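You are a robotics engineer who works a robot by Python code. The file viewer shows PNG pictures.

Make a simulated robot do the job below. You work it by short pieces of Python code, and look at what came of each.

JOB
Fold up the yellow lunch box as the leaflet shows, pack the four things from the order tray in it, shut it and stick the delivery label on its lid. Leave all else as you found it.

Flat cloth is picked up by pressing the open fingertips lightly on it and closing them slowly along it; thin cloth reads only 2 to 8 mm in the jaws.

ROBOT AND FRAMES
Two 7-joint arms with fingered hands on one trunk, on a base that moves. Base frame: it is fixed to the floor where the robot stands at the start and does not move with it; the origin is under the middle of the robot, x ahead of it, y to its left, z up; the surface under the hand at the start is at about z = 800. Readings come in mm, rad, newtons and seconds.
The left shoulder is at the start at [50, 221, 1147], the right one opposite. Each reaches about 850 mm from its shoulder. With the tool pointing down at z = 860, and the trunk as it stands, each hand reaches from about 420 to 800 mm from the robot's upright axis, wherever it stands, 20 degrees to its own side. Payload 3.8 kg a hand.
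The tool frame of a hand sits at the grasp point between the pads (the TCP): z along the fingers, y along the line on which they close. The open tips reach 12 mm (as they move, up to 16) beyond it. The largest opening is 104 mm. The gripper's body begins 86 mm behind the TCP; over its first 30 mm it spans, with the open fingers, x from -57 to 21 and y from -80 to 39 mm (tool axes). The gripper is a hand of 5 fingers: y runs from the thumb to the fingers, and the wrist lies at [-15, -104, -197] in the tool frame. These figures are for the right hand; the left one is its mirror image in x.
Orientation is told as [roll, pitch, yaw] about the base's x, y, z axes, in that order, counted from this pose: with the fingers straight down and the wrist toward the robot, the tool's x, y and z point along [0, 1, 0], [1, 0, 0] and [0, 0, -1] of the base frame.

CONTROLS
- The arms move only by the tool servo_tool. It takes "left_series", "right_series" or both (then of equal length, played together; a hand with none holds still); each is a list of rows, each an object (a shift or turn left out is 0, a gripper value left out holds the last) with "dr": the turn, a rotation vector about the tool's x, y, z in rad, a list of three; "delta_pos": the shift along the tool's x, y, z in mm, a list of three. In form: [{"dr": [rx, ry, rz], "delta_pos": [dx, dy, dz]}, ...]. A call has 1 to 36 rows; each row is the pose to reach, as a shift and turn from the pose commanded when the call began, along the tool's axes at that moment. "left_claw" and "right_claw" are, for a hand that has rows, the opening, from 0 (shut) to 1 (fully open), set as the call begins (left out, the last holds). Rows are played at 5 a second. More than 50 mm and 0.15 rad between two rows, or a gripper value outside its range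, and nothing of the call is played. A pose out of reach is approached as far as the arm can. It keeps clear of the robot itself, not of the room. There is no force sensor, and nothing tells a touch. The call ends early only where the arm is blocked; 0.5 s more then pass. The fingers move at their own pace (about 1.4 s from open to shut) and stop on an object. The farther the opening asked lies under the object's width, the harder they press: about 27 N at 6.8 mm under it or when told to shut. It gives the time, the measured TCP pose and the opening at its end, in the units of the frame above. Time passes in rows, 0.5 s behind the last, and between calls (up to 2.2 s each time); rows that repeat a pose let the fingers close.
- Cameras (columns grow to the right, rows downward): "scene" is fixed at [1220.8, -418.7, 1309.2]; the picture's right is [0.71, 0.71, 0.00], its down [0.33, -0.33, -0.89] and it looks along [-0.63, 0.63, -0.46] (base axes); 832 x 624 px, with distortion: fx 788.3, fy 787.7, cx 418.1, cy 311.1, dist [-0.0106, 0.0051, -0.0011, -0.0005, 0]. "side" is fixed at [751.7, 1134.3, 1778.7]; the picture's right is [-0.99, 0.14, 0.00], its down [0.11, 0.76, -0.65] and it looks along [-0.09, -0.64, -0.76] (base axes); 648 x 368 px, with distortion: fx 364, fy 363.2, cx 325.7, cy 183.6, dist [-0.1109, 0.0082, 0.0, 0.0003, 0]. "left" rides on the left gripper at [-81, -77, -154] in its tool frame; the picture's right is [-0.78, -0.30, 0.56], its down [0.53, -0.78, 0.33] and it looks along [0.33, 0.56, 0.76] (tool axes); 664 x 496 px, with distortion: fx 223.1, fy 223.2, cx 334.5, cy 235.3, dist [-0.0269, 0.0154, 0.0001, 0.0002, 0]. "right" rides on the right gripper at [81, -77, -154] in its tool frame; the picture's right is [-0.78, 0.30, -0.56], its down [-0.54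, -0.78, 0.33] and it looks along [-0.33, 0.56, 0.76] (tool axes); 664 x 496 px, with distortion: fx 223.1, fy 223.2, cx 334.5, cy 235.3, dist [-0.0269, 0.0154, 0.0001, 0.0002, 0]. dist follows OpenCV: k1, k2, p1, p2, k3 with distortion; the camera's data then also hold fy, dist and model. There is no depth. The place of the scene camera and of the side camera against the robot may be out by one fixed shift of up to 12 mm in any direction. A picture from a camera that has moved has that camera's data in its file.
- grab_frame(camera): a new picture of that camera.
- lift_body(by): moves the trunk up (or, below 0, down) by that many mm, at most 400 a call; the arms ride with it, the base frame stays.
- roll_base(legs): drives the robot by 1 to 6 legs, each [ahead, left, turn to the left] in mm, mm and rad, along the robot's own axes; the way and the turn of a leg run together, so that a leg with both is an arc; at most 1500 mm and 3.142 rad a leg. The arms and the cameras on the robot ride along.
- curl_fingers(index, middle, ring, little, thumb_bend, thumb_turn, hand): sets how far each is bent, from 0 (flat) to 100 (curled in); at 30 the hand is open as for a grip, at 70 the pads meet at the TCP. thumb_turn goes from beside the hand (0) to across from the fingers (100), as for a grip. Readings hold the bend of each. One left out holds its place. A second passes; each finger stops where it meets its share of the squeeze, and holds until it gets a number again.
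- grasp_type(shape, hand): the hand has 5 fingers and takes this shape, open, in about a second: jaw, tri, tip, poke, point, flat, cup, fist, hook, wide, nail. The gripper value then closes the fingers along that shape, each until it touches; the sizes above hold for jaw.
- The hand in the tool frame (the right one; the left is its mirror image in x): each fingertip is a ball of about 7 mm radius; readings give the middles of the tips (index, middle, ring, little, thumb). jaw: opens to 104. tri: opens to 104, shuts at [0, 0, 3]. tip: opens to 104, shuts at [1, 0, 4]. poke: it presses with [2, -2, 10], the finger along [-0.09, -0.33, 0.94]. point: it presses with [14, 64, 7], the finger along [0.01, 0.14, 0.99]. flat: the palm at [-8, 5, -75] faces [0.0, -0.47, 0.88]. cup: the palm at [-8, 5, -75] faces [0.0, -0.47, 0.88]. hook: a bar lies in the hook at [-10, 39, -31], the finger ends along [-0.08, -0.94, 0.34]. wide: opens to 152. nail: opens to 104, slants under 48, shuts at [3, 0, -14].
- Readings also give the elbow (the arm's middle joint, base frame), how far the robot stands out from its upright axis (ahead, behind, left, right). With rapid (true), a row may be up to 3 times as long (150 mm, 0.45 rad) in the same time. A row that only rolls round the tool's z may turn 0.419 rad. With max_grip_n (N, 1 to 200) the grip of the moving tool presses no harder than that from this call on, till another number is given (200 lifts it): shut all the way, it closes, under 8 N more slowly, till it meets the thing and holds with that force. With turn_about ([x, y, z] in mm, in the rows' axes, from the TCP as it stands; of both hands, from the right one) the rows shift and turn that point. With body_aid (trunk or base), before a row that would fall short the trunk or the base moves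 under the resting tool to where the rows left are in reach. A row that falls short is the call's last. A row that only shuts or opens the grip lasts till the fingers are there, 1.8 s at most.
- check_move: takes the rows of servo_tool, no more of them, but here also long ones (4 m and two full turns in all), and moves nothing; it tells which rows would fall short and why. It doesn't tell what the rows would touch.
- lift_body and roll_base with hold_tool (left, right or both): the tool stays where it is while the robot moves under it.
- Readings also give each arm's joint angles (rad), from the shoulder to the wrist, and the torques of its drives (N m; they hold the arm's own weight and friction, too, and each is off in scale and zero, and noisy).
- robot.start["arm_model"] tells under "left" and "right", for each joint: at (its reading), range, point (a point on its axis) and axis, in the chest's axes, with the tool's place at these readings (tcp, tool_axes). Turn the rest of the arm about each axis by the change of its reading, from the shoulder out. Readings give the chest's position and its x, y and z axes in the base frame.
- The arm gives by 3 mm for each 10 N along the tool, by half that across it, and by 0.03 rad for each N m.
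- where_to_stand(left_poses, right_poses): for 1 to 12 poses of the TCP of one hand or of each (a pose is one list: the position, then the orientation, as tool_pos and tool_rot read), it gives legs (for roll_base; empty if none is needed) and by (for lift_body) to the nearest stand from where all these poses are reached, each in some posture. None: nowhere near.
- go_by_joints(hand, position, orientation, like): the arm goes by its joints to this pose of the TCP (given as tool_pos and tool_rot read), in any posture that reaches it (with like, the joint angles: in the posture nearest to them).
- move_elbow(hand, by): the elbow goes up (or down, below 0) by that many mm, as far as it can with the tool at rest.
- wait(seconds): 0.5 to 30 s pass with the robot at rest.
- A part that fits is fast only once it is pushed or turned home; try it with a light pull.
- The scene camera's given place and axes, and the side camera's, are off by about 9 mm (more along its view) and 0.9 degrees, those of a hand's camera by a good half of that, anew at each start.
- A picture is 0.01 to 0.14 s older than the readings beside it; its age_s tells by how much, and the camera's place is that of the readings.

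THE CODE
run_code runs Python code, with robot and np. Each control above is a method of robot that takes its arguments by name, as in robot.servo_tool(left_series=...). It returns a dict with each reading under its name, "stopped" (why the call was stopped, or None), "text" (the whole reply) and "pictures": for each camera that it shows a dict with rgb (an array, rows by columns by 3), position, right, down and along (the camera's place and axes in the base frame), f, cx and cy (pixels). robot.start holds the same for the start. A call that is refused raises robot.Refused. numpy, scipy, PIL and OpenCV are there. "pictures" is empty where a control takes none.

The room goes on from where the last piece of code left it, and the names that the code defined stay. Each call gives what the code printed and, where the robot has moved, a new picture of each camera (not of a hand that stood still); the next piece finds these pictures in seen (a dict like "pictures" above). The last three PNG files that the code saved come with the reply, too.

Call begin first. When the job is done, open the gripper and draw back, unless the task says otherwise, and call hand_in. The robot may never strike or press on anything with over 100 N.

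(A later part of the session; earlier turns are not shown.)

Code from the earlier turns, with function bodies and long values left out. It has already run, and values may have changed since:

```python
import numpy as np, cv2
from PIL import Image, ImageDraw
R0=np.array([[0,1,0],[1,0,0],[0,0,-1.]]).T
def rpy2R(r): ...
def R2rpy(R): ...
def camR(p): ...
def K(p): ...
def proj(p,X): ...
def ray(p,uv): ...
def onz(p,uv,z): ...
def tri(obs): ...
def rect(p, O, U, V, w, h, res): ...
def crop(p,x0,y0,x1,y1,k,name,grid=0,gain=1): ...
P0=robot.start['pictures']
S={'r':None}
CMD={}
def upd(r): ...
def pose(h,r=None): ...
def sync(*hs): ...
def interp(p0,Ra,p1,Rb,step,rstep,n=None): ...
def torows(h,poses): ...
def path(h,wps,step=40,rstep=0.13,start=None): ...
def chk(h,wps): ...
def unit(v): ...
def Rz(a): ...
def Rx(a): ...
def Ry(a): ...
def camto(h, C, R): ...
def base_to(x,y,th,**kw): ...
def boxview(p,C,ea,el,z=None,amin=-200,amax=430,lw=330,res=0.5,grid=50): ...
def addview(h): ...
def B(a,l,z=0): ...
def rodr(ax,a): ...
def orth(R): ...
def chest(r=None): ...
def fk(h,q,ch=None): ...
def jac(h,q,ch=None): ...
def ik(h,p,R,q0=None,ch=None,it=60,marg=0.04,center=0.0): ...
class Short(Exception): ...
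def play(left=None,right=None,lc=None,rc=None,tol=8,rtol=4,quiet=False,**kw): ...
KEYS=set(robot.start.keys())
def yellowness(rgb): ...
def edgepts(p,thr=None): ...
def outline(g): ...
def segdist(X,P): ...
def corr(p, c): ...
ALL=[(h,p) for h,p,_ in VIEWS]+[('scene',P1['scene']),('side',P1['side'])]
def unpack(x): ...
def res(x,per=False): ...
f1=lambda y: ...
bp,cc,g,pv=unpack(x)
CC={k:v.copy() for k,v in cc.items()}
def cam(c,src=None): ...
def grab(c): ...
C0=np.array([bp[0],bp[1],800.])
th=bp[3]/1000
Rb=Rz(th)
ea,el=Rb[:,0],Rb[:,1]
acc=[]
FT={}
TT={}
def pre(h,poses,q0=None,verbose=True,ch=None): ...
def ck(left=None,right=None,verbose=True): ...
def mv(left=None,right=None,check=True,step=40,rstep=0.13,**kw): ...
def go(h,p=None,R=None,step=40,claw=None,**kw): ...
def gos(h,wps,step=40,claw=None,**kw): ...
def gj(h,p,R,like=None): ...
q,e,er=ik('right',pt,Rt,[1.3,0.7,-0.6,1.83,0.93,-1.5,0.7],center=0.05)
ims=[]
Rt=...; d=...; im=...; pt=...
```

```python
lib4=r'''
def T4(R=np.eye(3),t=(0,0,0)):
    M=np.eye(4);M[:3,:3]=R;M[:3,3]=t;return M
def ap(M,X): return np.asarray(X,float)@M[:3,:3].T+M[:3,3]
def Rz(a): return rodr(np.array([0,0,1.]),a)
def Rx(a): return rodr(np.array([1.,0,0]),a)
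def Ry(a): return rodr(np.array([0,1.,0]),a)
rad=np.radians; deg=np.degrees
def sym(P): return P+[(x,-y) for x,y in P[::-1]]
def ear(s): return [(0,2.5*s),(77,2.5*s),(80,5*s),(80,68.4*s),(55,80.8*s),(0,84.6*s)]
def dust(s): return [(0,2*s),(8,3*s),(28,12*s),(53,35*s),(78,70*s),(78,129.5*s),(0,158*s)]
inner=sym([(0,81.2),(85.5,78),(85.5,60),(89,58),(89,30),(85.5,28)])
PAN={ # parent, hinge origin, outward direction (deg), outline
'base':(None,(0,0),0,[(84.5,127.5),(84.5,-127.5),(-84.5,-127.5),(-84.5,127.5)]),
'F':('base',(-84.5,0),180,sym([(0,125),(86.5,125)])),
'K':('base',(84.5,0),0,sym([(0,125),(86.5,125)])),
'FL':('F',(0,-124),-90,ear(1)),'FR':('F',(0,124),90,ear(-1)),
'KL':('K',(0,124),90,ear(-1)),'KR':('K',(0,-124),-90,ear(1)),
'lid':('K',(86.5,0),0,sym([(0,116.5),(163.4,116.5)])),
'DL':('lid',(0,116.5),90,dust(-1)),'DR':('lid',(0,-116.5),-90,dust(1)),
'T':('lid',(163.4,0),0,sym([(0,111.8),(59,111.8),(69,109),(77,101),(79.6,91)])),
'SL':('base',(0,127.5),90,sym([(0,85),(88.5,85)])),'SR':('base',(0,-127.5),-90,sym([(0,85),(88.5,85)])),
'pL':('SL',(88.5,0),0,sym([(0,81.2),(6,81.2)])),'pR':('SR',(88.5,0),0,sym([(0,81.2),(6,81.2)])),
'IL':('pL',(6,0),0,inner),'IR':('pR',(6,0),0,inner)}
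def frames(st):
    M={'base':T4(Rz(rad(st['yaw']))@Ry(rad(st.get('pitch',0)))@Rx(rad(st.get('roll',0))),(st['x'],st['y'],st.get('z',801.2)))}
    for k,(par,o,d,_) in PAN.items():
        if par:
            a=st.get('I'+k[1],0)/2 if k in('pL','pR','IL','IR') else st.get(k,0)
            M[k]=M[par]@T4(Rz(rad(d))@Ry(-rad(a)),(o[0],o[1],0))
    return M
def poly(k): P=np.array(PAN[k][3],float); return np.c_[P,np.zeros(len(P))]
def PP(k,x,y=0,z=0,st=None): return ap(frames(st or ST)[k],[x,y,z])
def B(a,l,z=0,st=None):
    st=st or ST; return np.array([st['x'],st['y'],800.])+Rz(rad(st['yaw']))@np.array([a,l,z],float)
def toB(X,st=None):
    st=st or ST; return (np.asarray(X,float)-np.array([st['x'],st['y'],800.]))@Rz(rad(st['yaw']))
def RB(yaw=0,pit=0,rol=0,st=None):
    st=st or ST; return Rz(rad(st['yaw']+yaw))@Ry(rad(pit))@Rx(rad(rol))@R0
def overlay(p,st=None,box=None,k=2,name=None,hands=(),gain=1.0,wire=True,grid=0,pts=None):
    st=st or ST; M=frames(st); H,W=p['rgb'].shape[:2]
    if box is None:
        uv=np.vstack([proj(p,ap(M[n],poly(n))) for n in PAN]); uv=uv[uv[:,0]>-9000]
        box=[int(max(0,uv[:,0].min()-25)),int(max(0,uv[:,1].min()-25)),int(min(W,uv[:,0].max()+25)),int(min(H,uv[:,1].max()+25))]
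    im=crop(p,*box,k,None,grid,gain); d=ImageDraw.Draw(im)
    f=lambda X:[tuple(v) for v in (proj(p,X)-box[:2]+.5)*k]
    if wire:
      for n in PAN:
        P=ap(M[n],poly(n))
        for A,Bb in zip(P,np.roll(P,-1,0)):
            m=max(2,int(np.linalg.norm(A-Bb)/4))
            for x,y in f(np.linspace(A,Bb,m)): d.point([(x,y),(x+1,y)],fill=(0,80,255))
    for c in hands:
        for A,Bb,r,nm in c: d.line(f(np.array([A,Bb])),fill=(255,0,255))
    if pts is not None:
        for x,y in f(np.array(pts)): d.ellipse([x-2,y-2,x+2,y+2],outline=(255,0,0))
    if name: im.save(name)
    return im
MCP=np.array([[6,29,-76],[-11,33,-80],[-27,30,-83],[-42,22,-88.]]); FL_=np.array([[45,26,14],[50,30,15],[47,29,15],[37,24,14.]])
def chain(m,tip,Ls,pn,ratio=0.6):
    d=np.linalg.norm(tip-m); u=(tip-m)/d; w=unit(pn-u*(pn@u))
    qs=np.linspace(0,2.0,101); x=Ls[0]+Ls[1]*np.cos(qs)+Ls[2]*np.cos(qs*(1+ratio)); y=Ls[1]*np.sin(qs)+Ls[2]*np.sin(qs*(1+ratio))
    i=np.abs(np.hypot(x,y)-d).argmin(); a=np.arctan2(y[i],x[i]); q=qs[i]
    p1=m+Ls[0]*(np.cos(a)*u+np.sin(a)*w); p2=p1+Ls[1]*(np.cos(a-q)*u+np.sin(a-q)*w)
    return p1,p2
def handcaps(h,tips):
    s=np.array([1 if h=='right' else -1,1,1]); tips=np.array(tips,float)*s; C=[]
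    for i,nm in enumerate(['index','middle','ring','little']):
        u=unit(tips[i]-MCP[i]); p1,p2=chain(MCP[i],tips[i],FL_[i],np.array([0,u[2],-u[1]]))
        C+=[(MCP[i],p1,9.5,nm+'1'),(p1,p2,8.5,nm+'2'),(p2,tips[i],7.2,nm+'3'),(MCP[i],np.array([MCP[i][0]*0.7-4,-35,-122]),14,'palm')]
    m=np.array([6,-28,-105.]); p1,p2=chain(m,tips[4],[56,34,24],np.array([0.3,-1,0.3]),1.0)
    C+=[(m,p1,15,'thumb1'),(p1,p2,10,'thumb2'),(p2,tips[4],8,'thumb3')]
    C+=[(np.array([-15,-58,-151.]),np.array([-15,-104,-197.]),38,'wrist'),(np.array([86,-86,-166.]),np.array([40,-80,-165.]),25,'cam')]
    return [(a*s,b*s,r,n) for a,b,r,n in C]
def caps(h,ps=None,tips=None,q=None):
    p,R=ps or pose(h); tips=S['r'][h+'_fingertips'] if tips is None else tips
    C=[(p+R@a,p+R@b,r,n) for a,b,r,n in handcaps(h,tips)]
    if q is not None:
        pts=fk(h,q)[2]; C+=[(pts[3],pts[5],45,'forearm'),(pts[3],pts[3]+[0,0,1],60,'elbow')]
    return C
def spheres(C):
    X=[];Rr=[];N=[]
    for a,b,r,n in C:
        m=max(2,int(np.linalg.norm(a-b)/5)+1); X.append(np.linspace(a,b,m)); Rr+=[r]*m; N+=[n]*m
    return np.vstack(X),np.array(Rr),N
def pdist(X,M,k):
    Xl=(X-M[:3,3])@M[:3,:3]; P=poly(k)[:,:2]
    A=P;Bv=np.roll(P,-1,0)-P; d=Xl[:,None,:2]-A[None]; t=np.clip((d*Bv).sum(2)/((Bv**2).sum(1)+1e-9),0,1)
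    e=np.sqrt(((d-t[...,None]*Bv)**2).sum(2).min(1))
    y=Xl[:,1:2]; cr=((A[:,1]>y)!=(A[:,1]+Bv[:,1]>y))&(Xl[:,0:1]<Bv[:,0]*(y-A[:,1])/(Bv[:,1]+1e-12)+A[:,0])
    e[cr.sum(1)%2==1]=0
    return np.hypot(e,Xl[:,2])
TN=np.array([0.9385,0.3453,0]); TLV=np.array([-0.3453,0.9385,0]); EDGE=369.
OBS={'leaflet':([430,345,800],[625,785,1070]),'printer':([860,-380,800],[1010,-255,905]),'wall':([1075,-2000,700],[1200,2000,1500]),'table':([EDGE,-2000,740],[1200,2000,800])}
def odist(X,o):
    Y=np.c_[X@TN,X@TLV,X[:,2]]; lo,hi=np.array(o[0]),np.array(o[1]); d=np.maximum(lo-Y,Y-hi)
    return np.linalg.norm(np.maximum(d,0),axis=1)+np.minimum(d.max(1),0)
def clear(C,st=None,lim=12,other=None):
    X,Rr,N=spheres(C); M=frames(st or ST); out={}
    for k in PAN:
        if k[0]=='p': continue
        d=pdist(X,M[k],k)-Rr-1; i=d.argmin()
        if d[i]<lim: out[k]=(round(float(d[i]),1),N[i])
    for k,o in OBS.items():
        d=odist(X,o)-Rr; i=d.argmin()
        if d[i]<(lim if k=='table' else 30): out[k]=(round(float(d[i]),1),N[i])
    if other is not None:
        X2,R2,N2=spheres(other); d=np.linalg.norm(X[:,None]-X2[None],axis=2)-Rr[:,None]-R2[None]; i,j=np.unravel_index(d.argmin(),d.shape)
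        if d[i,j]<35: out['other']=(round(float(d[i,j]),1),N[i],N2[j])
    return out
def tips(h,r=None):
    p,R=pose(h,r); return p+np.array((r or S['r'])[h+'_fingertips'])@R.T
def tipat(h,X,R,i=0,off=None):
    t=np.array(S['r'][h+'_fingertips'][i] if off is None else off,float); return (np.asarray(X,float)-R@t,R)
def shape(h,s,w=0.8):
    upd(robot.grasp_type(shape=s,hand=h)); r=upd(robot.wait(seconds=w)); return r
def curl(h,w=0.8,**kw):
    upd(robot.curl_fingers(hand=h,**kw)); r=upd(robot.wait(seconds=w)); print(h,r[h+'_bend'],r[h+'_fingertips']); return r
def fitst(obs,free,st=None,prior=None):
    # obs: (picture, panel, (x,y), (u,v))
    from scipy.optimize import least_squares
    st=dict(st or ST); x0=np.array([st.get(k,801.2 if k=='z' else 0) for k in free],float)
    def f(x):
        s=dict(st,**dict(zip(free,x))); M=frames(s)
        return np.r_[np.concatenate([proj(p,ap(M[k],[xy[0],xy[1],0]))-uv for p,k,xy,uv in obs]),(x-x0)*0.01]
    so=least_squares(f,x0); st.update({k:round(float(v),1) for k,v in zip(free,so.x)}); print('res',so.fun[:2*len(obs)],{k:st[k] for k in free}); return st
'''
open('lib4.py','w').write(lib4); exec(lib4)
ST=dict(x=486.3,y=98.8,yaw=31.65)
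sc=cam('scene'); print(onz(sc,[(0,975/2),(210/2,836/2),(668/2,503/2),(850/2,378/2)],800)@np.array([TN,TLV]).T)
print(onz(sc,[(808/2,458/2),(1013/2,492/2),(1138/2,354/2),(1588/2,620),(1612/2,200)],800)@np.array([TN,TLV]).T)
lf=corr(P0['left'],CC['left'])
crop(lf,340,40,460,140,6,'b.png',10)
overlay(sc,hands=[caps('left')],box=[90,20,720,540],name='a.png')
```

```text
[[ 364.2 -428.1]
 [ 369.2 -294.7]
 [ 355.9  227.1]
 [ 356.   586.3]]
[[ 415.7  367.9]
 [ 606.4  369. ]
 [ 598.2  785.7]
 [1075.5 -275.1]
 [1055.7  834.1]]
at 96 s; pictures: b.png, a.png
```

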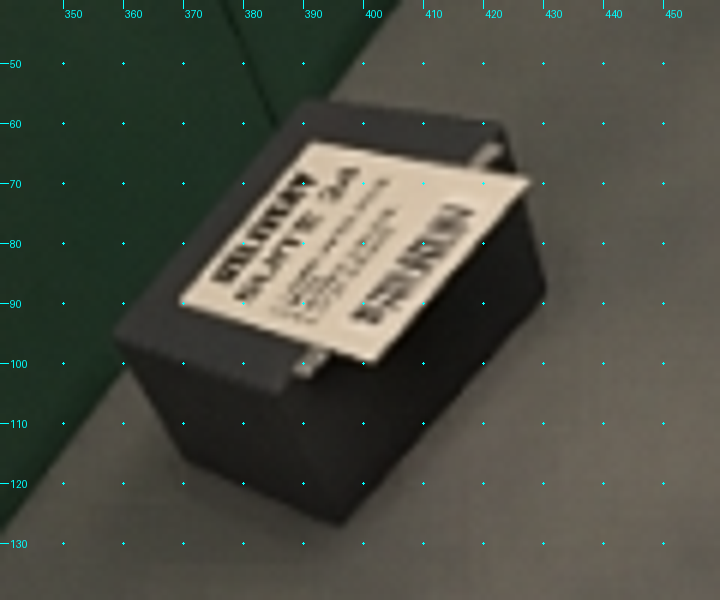

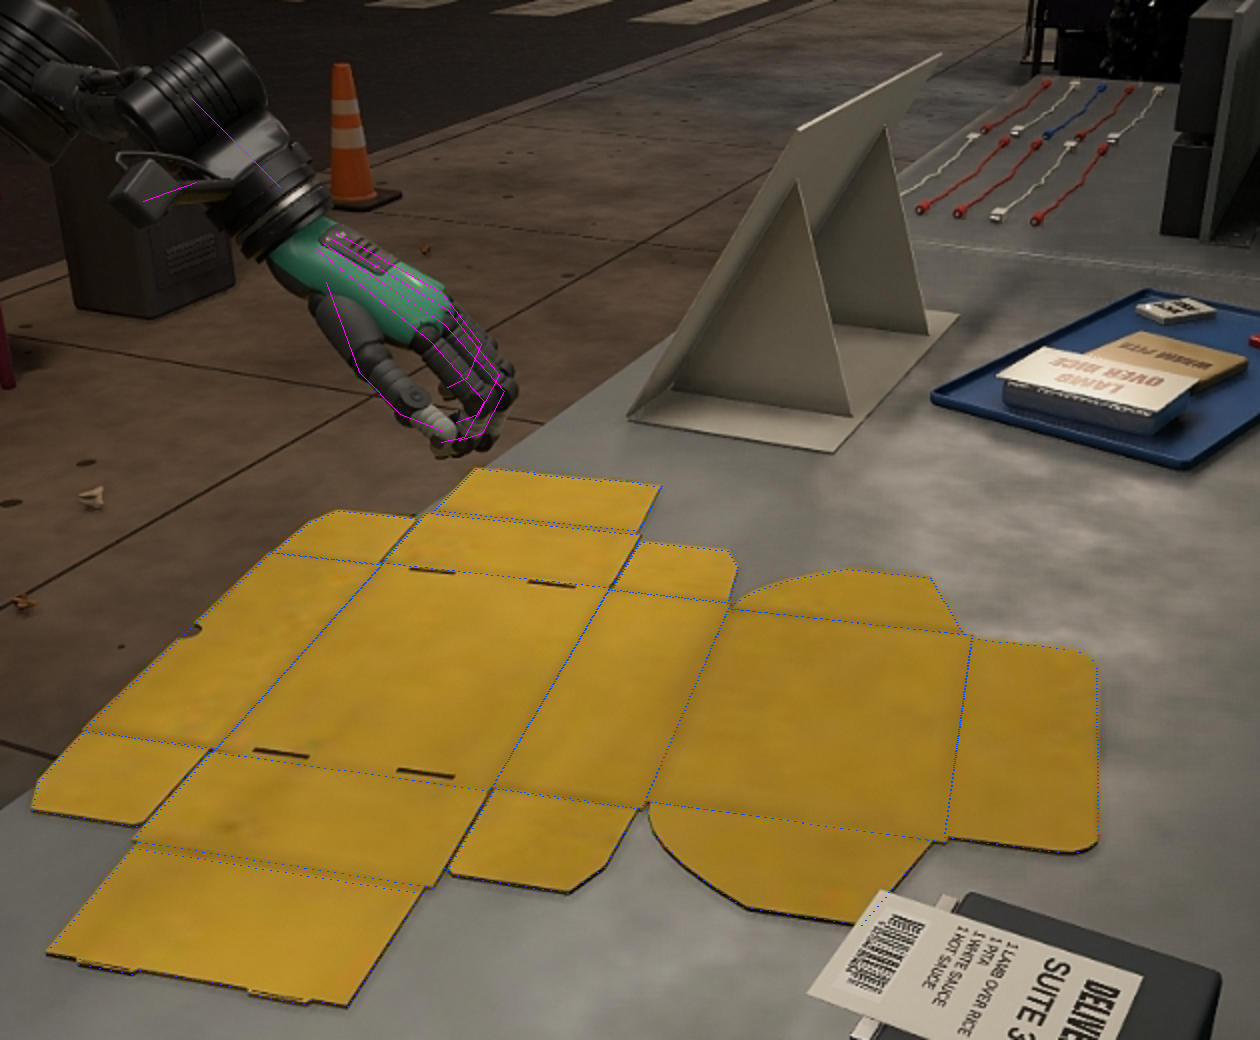

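```python
TN=np.array([np.cos(rad(21.2)),np.sin(rad(21.2)),0]); TLV=np.array([-TN[1],TN[0],0])
toT=lambda X:np.array([np.asarray(X)@TN,np.asarray(X)@TLV,np.asarray(X)[...,2]]).T
LAB=[]
for a,b in [((369.3,89.6),(1323,1015)),((391.3,63),(1271,1138)),((427.8,69.7),(987,1033)),((402,100),(1060,929))]:
    X,e=tri([(lf,a),(sc,(np.array(b)-.5)/2)]); LAB.append(X); print('label',X,e,toT(X))
print('printer',toT(onz(lf,[(370.5,116),(395.5,127),(430.5,88)],800)))
print('edge',toT(onz(sc,[(0,975/2),(210/2,836/2),(668/2,503/2),(850/2,378/2)],800)))
print('leaf',toT(onz(sc,[(808/2,458/2),(1013/2,492/2),(1138/2,354/2),(1588/2,620),(1612/2,200)],800)))
OBS={'leaflet':([420,355,800],[615,780,1070]),'printer':([885,-405,800],[1005,-270,890]),'wall':([1068,-2000,700],[1200,2000,1500]),'table':([360,-2000,740],[1200,2000,800])}
shape('left','jaw',0.5); shape('right','flat',0.5)
go('left',B(-80,120,220),RB(0,-10))
p=B(-620,0); base_to(p[0],p[1],rad(31.6))
upd(robot.lift_body(by=-70)); sync()
print(S['r']['text'])
```

```text
label [998.5  71.5 876.2] [0.2, 0.2] [ 956.8 -294.4  876.2]
label [1019.5   -1.5  876.2] [0.3, 0.3] [ 950.  -370.1  876.2]
label [909.5 -31.3 875.3] [0.5, 0.5] [ 836.6 -358.1  875.3]
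label [888.8  41.  875.1] [0.7, 0.7] [ 843.5 -283.2  875.1]
printer [[ 987.2 -278.5  800. ]
 [ 883.8 -268.   800. ]
 [ 870.8 -384.6  800. ]]
edge [[ 356.7 -434.4  800. ]
 [ 364.  -301.1  800. ]
 [ 359.8  220.9  800. ]
 [ 366.2  580.   800. ]]
leaf [[ 422.   360.6  800. ]
 [ 612.7  358.3  800. ]
 [ 611.8  775.2  800. ]
 [1070.5 -293.9  800. ]
 [1070.1  815.5  800. ]]
left at [ 353.2  160.  1023.8] err [-2.   1.   3.8] rot [-0.2  0.4  0.3] gap 101.7 t 103.5
NOTE ["left joints allow a turn about the tool's z of: [2.793, -0.873]"]
base [-38.9, -231.8, 0.545]
t: 107.2
left_tool_pos: [389.0, 182.4, 955.5]
left_tool_rot: [-0.005, -0.167, 0.644]
left_finger_gap: 101.7
left_shape: jaw
left_bend: [30.0, 30.0, 30.0, 34.0, 30.0, 97.0]
left_fingertips: [[-6.5, 59.1, 3.1], [10.8, 58.4, 4.4], [26.7, 60.7, -0.1], [42.0, 54.3, -17.4], [0.3, -58.8, 2.4]]
left_joint angles: [0.796, 0.36, -0.515, 1.929, 0.171, -1.642, 0.654]
left_joint torques: [14.28, 0.74, 5.05, 4.05, -0.65, 0.88, 0.05]
left_elbow: [2.7, 159.2, 941.2]
right_tool_pos: [673.9, -232.0, 1051.6]
right_tool_rot: [0.0, -0.403, 0.642]
right_finger_gap: 0.2
right_shape: flat
right_bend: [1.0, 0.0, 1.0, 2.0, 70.0, 0.0]
right_fingertips: [[11.2, 92.2, -20.7], [-11.8, 105.7, -19.6], [-31.8, 97.4, -24.4], [-53.9, 74.1, -33.2], [40.1, 57.0, -46.4]]
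right_joint angles: [0.74, 1.101, -0.229, 1.805, 0.997, -1.03, 0.265]
right_joint torques: [11.33, 7.55, 8.17, 1.93, -0.26, 1.09, -0.12]
right_elbow: [340.4, -557.5, 1048.0]
trunk travel left (down, up): [-226.0, 230.0]
robot x, y, heading: [-38.9, -231.7, 0.545]
stands out: [710.0, 367.0, 380.0, 553.0]
chest position: [-30.2, -225.9, 1153.4]
chest axes: [[0.8456, 0.5152, -0.1395], [-0.5203, 0.854, 0.0002], [0.1192, 0.0725, 0.9902]]
at 107 s; pictures: scene, right, left, side
```

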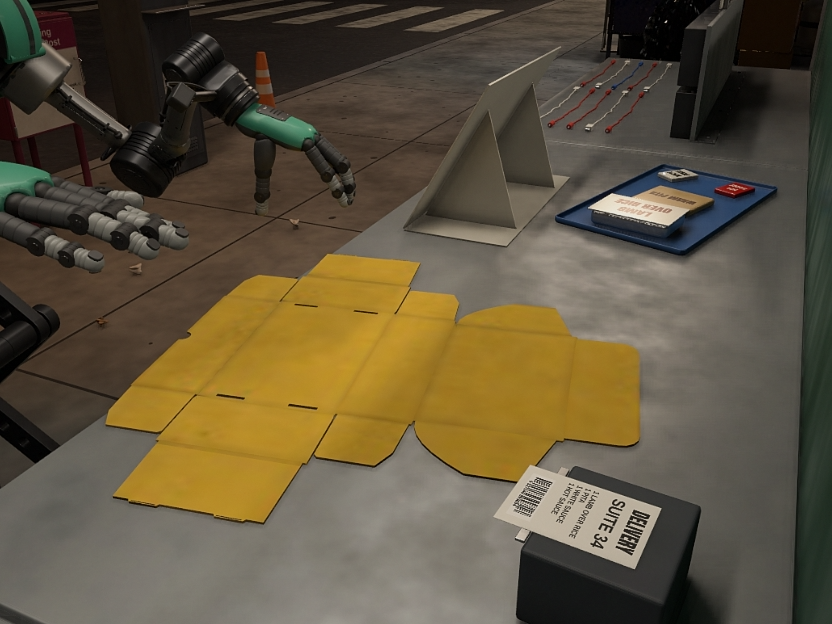

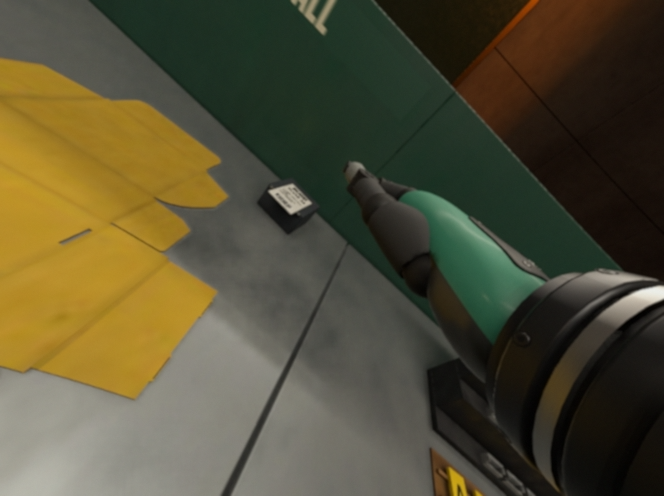

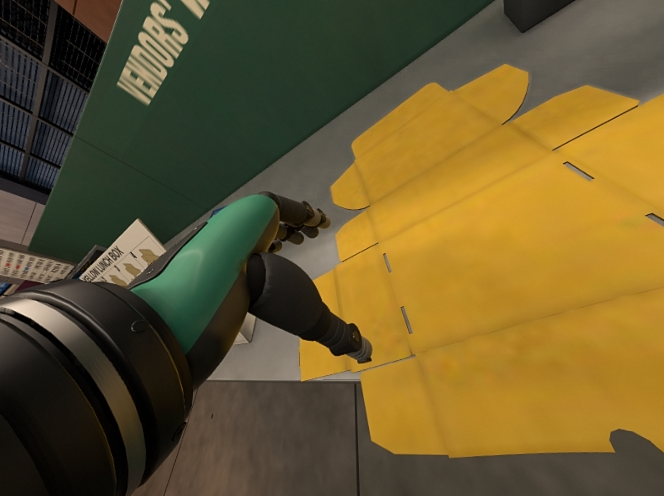

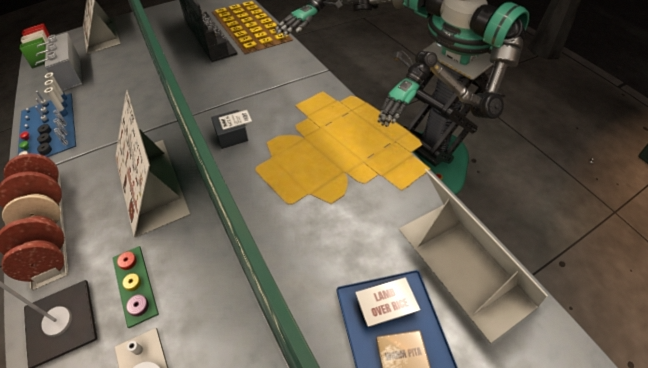

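```python
KEYS|={h+" joints allow a turn about the tool's z of" for h in('left','right')}
def fix(*hs):
    tg={h:CMD[h] for h in hs}; sync(*hs)
    return play(**{h:path(h,[tg[h]]) for h in hs})
def gof(h,p=None,R=None,**kw):
    go(h,p,R,quiet=True,**kw); return fix(h)
def elbow(h,by):
    r=upd(robot.move_elbow(hand=h,by=by)); print(h,'elbow',r[h+'_elbow'],r[h+'_joint angles'], r['text'][:150] if not r['text'].startswith('t:') else '')
def wrench(h,r=None):
    r=r or S['r']; return np.array(r[h+'_joint torques'])
elbow('left',120)
gof('left',B(15,35,60),RB(-65))
print(S['r']['left_elbow'],S['r']['left_joint angles'])
gof('left',B(15,35,20),RB(-65))
for z in (16,14,13,12,11,10,9):
    r=go('left',B(15,35,z),None,check=False,quiet=True)
    print(z,toB(pose('left')[0]),toB(tips('left'))[:,2],r['left_joint torques'])
```

```text
left elbow [-23.8, 246.5, 1056.7] [1.251, 0.744, -1.096, 1.927, 0.567, -1.459, 1.112] 
left at [479.7 138.5 861.1] err [-1.   2.   1.1] rot [0.  0.1 0. ] gap 101.7 t 112.2
[71.9, 192.8, 1049.6] [1.319, 0.374, -1.119, 1.052, 1.468, -1.094, -0.625]
left at [481.2 135.5 819.8] err [ 0.5 -1.  -0.2] rot [0.  0.1 0. ] gap 101.7 t 113.4
16 [15.9 34.7 17.1] [14.  12.6 17.  34.3 14.8] [19.28, -0.21, 7.1, 3.32, 0.47, 0.69, 0.01]
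14 [15.1 33.8 14.5] [11.3 10.  14.4 31.7 12.2] [18.78, -0.39, 7.09, 2.55, 0.42, 0.72, -0.05]
13 [15.  33.4 14.1] [11.1  9.8 14.3 31.5 11.6] [17.24, 0.45, 6.77, 2.67, 0.38, 0.68, -0.04]
12 [15.1 33.  13.9] [11.2  9.9 14.4 31.6 11.1] [16.31, -0.38, 5.94, 2.04, 0.11, 0.52, -0.02]
11 [15.1 33.1 13.7] [11.1  9.8 14.3 31.6 10.8] [16.02, 0.26, 5.48, 2.29, 0.16, 0.52, -0.03]
10 [15.  32.7 13.4] [11.  10.9 14.2 31.5 10.3] [15.46, 0.82, 5.34, 2.21, 0.04, 0.44, -0.08]
9 [15.  32.6 13.7] [11.5 10.3 14.8 32.1 10.4] [14.19, 0.11, 4.46, 1.48, -0.23, 0.36, -0.01]
at 117 s; pictures: scene, left, side
```

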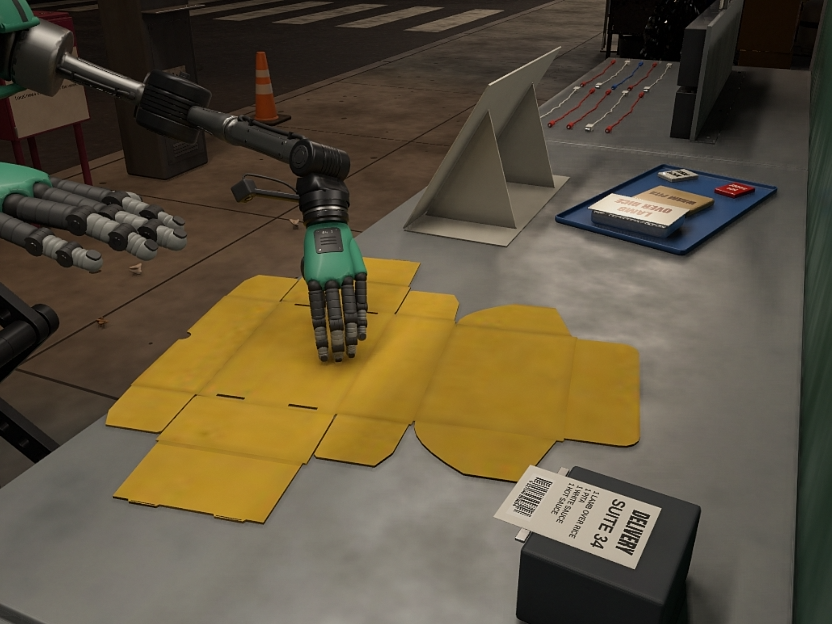

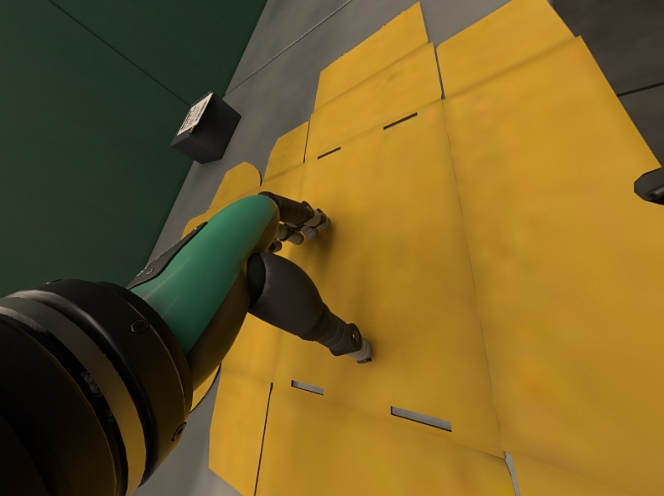

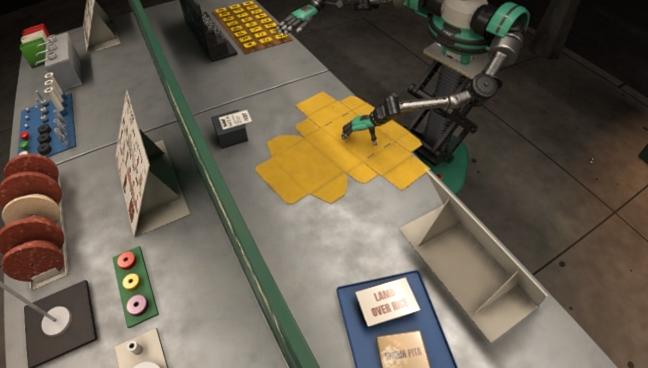

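```python
lib5=r'''
from scipy import ndimage as ndi
def gradim(p,s=1.0):
    key='_g%.1f'%s
    if key not in p:
        a=np.sqrt(p['rgb'].astype(np.float32)+4)*16; a=cv2.GaussianBlur(a,(0,0),s)
        p[key]=(cv2.Sobel(a,cv2.CV_32F,1,0)/8*s,cv2.Sobel(a,cv2.CV_32F,0,1)/8*s)
        b=cv2.GaussianBlur(p['rgb'].astype(np.float32),(0,0),0.7)
        ym=((b[...,0]-b[...,2])>0.5*b[...,0])&(b[...,1]>0.6*b[...,0])&(b[...,0]>35)
        p['_y']=cv2.dilate(ym.astype(np.uint8),np.ones((5,5),np.uint8))
    return p[key]
_ES={}
def edgesamp(k):
    if k not in _ES:
        P=poly(k); X=[];D=[]
        for A,Bb in zip(P,np.roll(P,-1,0)):
            L=np.linalg.norm(Bb-A)
            if L<6: continue
            m=max(1,int(L/6)); t=(np.arange(m)+.5)/m; X.append(A+t[:,None]*(Bb-A)); D.append(np.tile((Bb-A)/L,(m,1)))
        _ES[k]=(np.vstack(X),np.vstack(D))
    return _ES[k]
def inpoly(xy,P):
    A=P;Bv=np.roll(P,-1,0)-P; y=xy[:,1:2]
    return (((A[:,1]>y)!=(A[:,1]+Bv[:,1]>y))&(xy[:,0:1]<Bv[:,0]*(y-A[:,1])/(Bv[:,1]+1e-12)+A[:,0])).sum(1)%2==1
def visible(c,X,M):
    vis=np.ones(len(X),bool)
    for k in PAN:
        if k[0]=='p': continue
        Xl=(X-M[k][:3,3])@M[k][:3,:3]; cl=(c-M[k][:3,3])@M[k][:3,:3]
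        cr=(Xl[:,2]*cl[2]<0)&(np.abs(Xl[:,2])>2.5)
        if cr.any():
            t=Xl[cr,2]/(Xl[cr,2]-cl[2]); H=Xl[cr,:2]+t[:,None]*(cl[:2]-Xl[cr,:2]); v=vis[cr]; v&=~inpoly(H,poly(k)[:,:2]); vis[cr]=v
    return vis
def kids(k):
    o=[k]
    for n,v in PAN.items():
        if v[0]==k: o+=kids(n)
    return o
def score(st,pics,pans,s=1.0,occ=True):
    M=frames(st); X=np.vstack([ap(M[k],edgesamp(k)[0]) for k in pans]); D=np.vstack([edgesamp(k)[1]@M[k][:3,:3].T for k in pans]); tot=0
    for p in pics:
        gx,gy=gradim(p,s); uv=proj(p,X); d=proj(p,X+D)-uv; ln=np.linalg.norm(d,axis=1)+1e-9; d/=ln[:,None]
        H,W=gx.shape[:2]; ok=(uv[:,0]>2)&(uv[:,1]>2)&(uv[:,0]<W-3)&(uv[:,1]<H-3)
        if occ: ok&=visible(p['position'],X,M)
        if not ok.any(): continue
        u=uv[ok].astype(np.float32)[None]; d=d[ok]
        ax=cv2.remap(gx,u[...,0],u[...,1],cv2.INTER_LINEAR)[0]; ay=cv2.remap(gy,u[...,0],u[...,1],cv2.INTER_LINEAR)[0]
        gn=np.linalg.norm(ax*-d[:,1:2]+ay*d[:,0:1],axis=1); gt=np.linalg.norm(ax*d[:,0:1]+ay*d[:,1:2],axis=1)
        ym=p['_y'][u[0,:,1].astype(int),u[0,:,0].astype(int)]
        v=np.maximum(gn-2*gt-0.5,0); tot+=(ym*v/(v+6)*np.minimum(ln[ok],1.2)).sum()
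    return tot
def est(k,pics,lo,hi,st=None,step=1.5,pans=None,setit=True,v=True):
    st=st if st is not None else ST
    if pans is None: pans=[n for n in kids('p'+k[1] if k in('IL','IR') else k) if n[0]!='p']
    A=np.arange(lo,hi+1e-6,step); sc=np.array([score(dict(st,**{k:a}),pics,pans,1.3) for a in A]); a0=A[sc.argmax()]
    A2=a0+np.linspace(-step,step,7); s2=[score(dict(st,**{k:a}),pics,pans,1.0) for a in A2]; a=float(A2[int(np.argmax(s2))])
    far=np.abs(A-a0)>6
    if v: print(k,round(a,1),'score %.0f'%sc.max(),'2nd %.0f@%.0f'%(sc[far].max(),A[far][sc[far].argmax()]) if far.any() else '')
    if setit: st[k]=round(a,1)
    return a
def refine(free,pics,st=None,scales=(3.0,1.5,1.0),pans=None):
    st=st if st is not None else ST; pans=pans or [k for k in PAN if k[0]!='p']
    unit_={'x':1,'y':1,'z':1,'yaw':0.3,'pitch':0.3,'roll':0.3,'K':0.3,'lid':0.4}
    for s in scales:
        best=score(st,pics,pans,s)
        for it in range(12):
            imp=False
            for k in free:
                u=unit_.get(k,0.8)*s*(1 if s>1 else 0.5)
                for sg in (1,-1):
                    mvd=False
                    while True:
                        t=dict(st); t[k]=st.get(k,801.2 if k=='z' else 0)+sg*u; c=score(t,pics,pans,s)
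                        if c>best+1e-6: best=c; st[k]=round(t[k],2); imp=mvd=True
                        else: break
                    if mvd: break
            if not imp: break
    print('fit',{k:round(st.get(k,0),1) for k in free},'score %.0f'%best); return st
def look(*cs): return [grab(c) for c in (cs or ('scene','left','right','side'))]
def audit(h,poses,sts=None,tp=None,lim=6,every=1,other=True):
    o='left' if h=='right' else 'right'; oc=caps(o) if other else None; W={}
    for i in range(0,len(poses),every):
        for k,v in clear(caps(h,poses[i],tp),sts[i] if sts else None,lim,oc).items():
            if k not in W or v[0]<W[k][0]: W[k]=v+(i,)
    print('audit',h,W); return W
def run(h,poses,check=True,**kw):
    s=path(h,poses)
    if check and not ck(**{h:s}): raise Short('not in reach; nothing moved')
    return play(**{h:s},**kw)
'''
open('lib5.py','w').write(lib5); exec(lib5)
tm=np.array(S['r']['right_fingertips'][1])
def fpose(a,r=66,l=10,gap=9):
    st=dict(ST,F=a); return tipat('right',PP('F',r,-l,-gap,st),RB(40,-42+max(0,a-20)*0.3),off=tm)
Rr=RB(40,-42)
wp=[tipat('right',B(-215,-60,120),Rr,off=tm),tipat('right',B(-215,-45,-18),Rr,off=tm),tipat('right',B(-152,10,-18),Rr,off=tm)]
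pp=path('right',wp); audit('right',pp); pre('right',pp); print(ck(right=pp))
A=np.arange(0,121,5); arc=[fpose(a) for a in A]; audit('right',arc,[dict(ST,F=a) for a in A])
```

```text
audit right {'F': (5.6, 'ring2', 18), 'table': (3.4, 'little3', 18)}
right worst [0.02, 0.0, 9.0] q end [-0.06, 0.55, -0.66, 1.79, 0.38, 0.08, -0.08]
True
audit right {'F': (-4.9, 'ring3', 17), 'table': (1.9, 'little3', 0)}
at 117 s; pictures: scene, side
```

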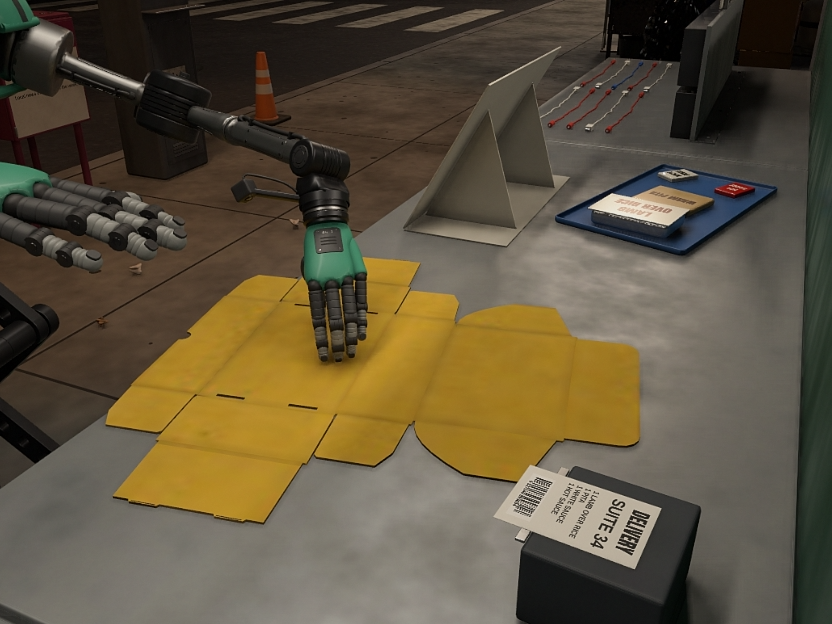

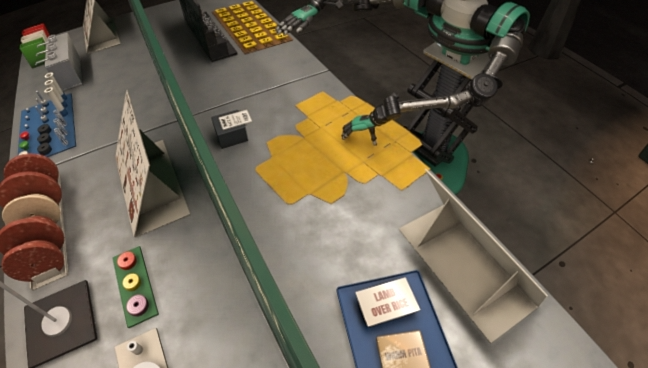

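```python
def fpose(a,r=66,l=35,gap=9):
    st=dict(ST,F=a); return tipat('right',PP('F',r,-l,-gap,st),RB(32,-42+max(0,a-20)*0.3),off=tm)
Rr=RB(32,-42)
gos('right',[tipat('right',B(-215,-40,120),Rr,off=tm),tipat('right',B(-215,-10,-20),Rr,off=tm)]); fix('right')
go('right',*tipat('right',B(-152,35,-20),Rr,off=tm),step=20)
run('right',[fpose(a) for a in range(0,36,5)])
P=look('scene','left','side'); est('F',P,-5,80)
run('right',[fpose(a) for a in (25,15,5,0)])
P=look('scene','left','side'); est('F',P,-5,80)
run('right',[fpose(a) for a in range(5,91,6)]+[fpose(90)])
P=look('scene','left','side'); est('F',P,40,120); im1=overlay(P[0],k=1.3)
run('right',[fpose(a) for a in (80,70,60,50,40,30)])
P=look('scene','left','side'); est('F',P,10,120); im2=overlay(P[0],k=1.3)
def cat(ims,name='a.png'):
    W=sum(i.width for i in ims);H=max(i.height for i in ims); o=Image.new('RGB',(W,H)); x=0
    for i in ims: o.paste(i,(x,0)); x+=i.width
    o.save(name)
cat([im1,im2])
```

```text
right at [267.3 -76.  694.7] err [-1.6 -0.1 -0. ] rot [-0.   0.  -0.2] gap 0.2 t 120.6
right at [269.1 -75.  693.5] err [ 0.2  0.9 -1.2] rot [-0.1  0.2  0.5] gap 0.2 t 122.0
right at [299.5  -4.2 692.9] err [ 0.6  0.4 -1.8] rot [-0.1  0.2  0.5] gap 0.2 t 123.2
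right at [301.5  -8.1 748.6] err [-1.6 -2.1 -3.2] rot [-0.3  0.2  0.5] gap 0.2 t 125.5
F 34.5 score 57 2nd 51@42
right at [300.4  -3.3 706.2] err [ 0.2  0.5 -0.7] rot [-0.2  0.5  0.7] gap 0.2 t 127.1
F 3.0 score 97 2nd 50@10
right at [335.6   1.4 808.6] err [-1.5 -1.2 -2.4] rot [ 0.2 -0.   0.7] gap 0.2 t 131.0
F 93.0 score 68 2nd 33@86
right at [303.3  -5.1 743.4] err [ 1.3  0.3 -1.3] rot [-0.   0.3  0.1] gap 0.2 t 134.1
F 63.5 score 67 2nd 41@56
at 135 s; pictures: scene, right, left, side, a.png
```

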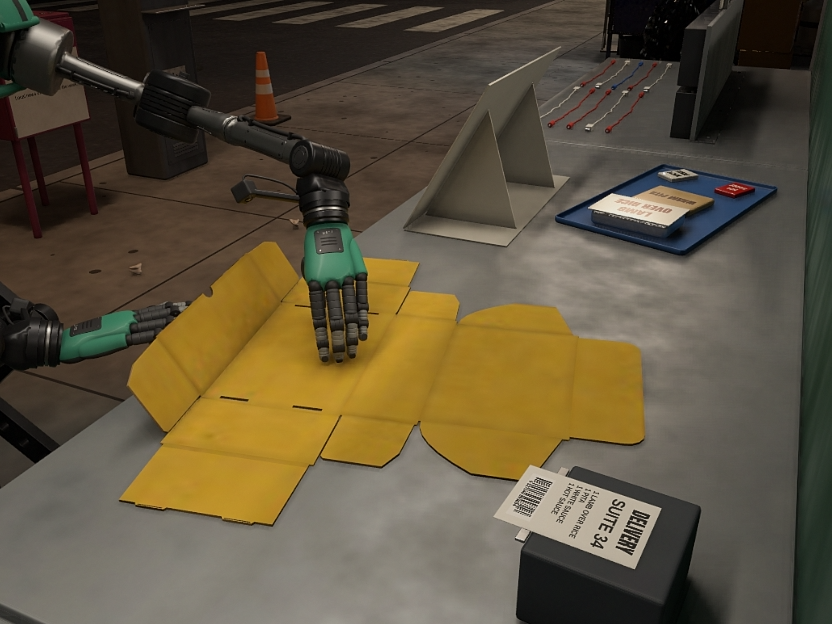

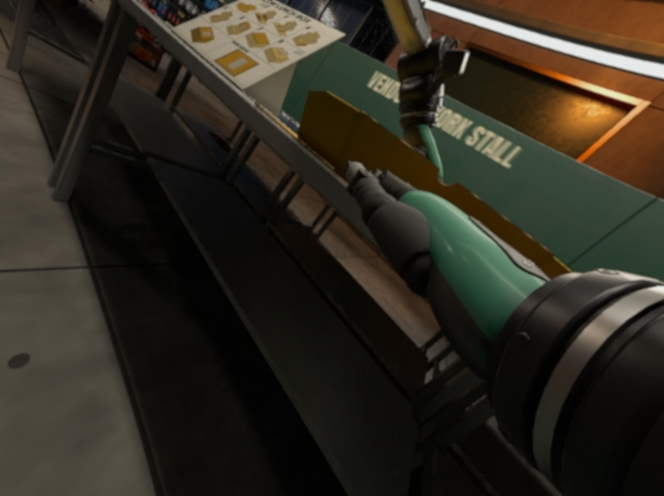

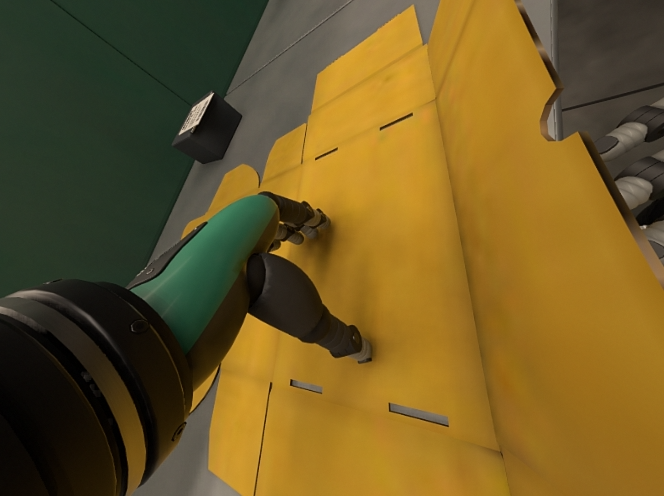

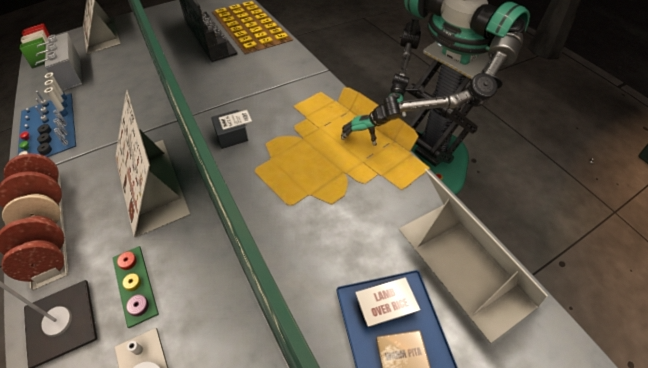

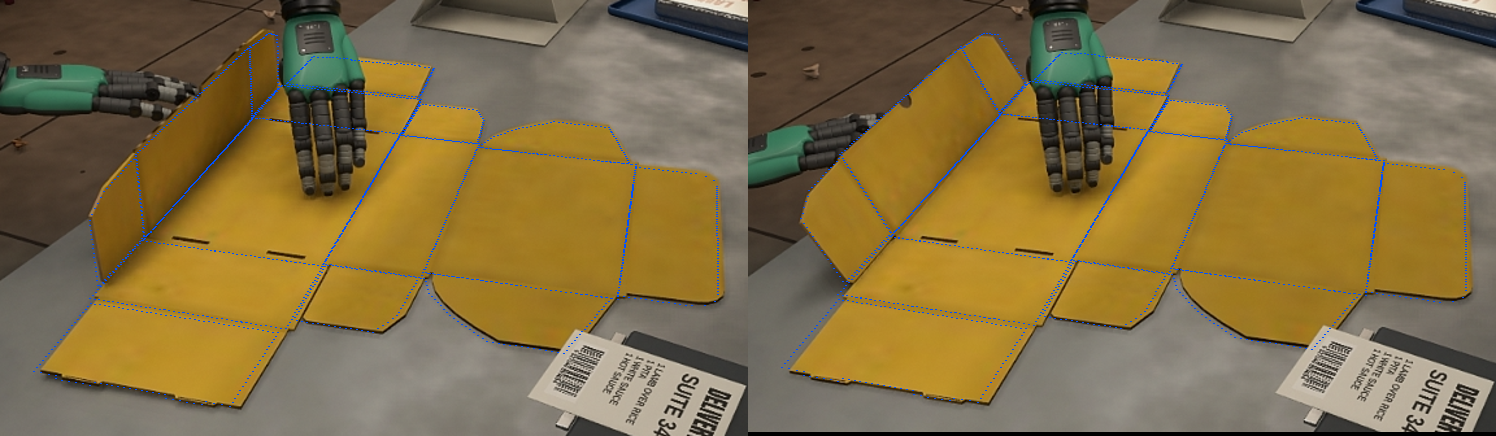

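```python
refine(['x','y','yaw','F'],P)
upd(robot.wait(seconds=15)); P=look('scene','left','side'); refine(['x','y','yaw','F'],P,scales=(1.5,1.0))
for a in (110,120,130): print(a,clear(caps('left'),dict(ST,F=a),20))
print(toB(tips('left')), toB(tips('right')))
```

```text
fit {'x': 493.3, 'y': 99.3, 'yaw': 32.5, 'F': 56.3} score 498
fit {'x': 493.3, 'y': 99.3, 'yaw': 32.4, 'F': 56.3} score 494
110 {'base': (-1.4, 'thumb3'), 'K': (19.9, 'ring3'), 'table': (0.8, 'thumb3')}
120 {'base': (-1.4, 'thumb3'), 'F': (9.7, 'thumb1'), 'K': (19.9, 'ring3'), 'table': (0.8, 'thumb3')}
130 {'base': (-1.4, 'thumb3'), 'F': (-4.0, 'thumb1'), 'K': (19.9, 'ring3'), 'table': (0.8, 'thumb3')}
[[ 28.6 -19.9  10.8]
 [ 44.5 -12.5   9.7]
 [ 59.5  -7.6  14. ]
 [ 72.    4.1  32.6]
 [-15.1  90.8   8.8]] [[-173.5   53.9   21.7]
 [-152.3   40.2   24.6]
 [-148.8   16.6   22.5]
 [-158.6  -15.1   19.7]
 [-225.5   55.3   15.2]]
at 152 s; pictures: scene, side
```

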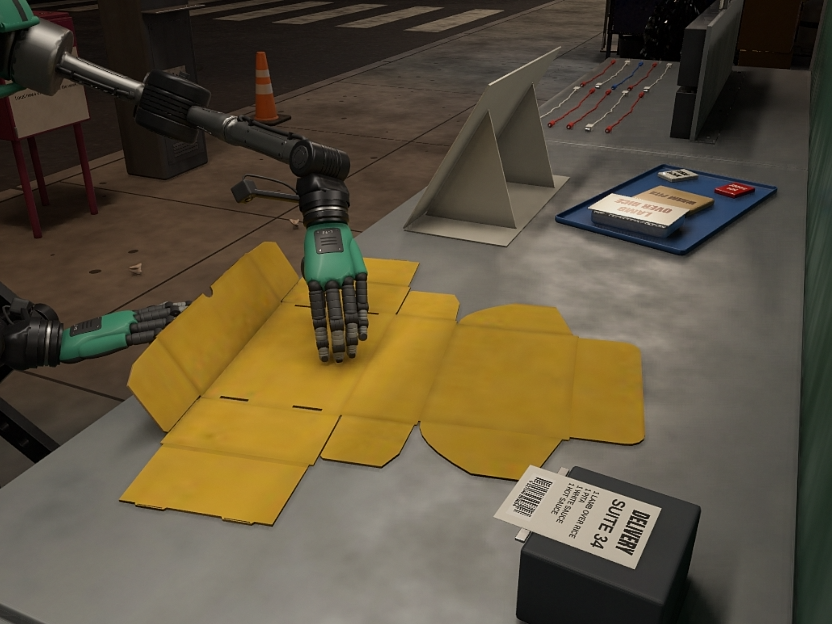

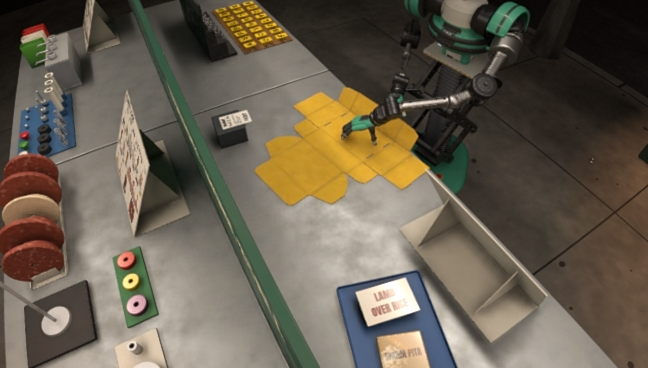

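```python
p,R=CMD['left']; go('left',p+[0,0,20],None,check=False,quiet=True); sync('left')
gof('left',B(18,25,24),RB(-80),check=False)
go('left',B(18,25,6.5),None,step=6,check=False,tol=12)
print(toB(tips('left')),clear(caps('left'),dict(ST,F=122),20))
def fpose(a,r=70,l=25,gap=9):
    st=dict(ST,F=a); return tipat('right',PP('F',r,-l,-gap,st),RB(20,-40+max(0,a-30)*0.4),off=tm)
A=list(range(45,119,6)); arc=[fpose(a) for a in A]; audit('right',arc,[dict(ST,F=a) for a in A])
run('right',[fpose(a) for a in range(45,112,6)],check=False)
P=look('scene','left','side'); est('F',P,80,140,v=False); refine(['x','y','yaw','F'],P); im1=overlay(P[0],k=1.3)
run('right',[fpose(a) for a in (100,90,80,70,62)],check=False)
P=look('scene','left','side'); est('F',P,60,120); refine(['x','y','yaw','F'],P);im2=overlay(P[0],k=1.3)
cat([im1,im2])
```

```text
left at [497.4 131.4 826.1] err [2.3 1.3 2.1] rot [-0.2  0.1 -0. ] gap 96.5 t 156.8
left at [497.6 129.8 812.9] err [ 2.5 -0.3  6.4] rot [-0.8 -0.9 -0.1] gap 95.9 t 157.9
[[ 23.8 -35.9  11. ]
 [ 40.1 -32.5  10.6]
 [ 56.7 -31.7  14.3]
 [ 71.8 -23.4  32.8]
 [  9.2  82.2   8.7]] {'base': (-1.5, 'thumb3'), 'table': (0.7, 'thumb3')}
audit right {'F': (1.0, 'middle3', 0)}
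right at [351.   10.5 834.9] err [ 0.   0.2 -1.5] rot [-0.5  0.   0.6] gap 0.2 t 161.4
fit {'x': 494.8, 'y': 99.8, 'yaw': 32.1, 'F': 114.3} score 426
right at [314.2  -6.1 791.5] err [ 0.4 -0.6 -1.5] rot [-0.4  0.2  0.3] gap 0.2 t 165.3
F 82.0 score 101 2nd 72@94
fit {'x': 496.3, 'y': 100.3, 'yaw': 32.1, 'F': 80.8} score 463
at 166 s; pictures: scene, right, left, side, a.png
```

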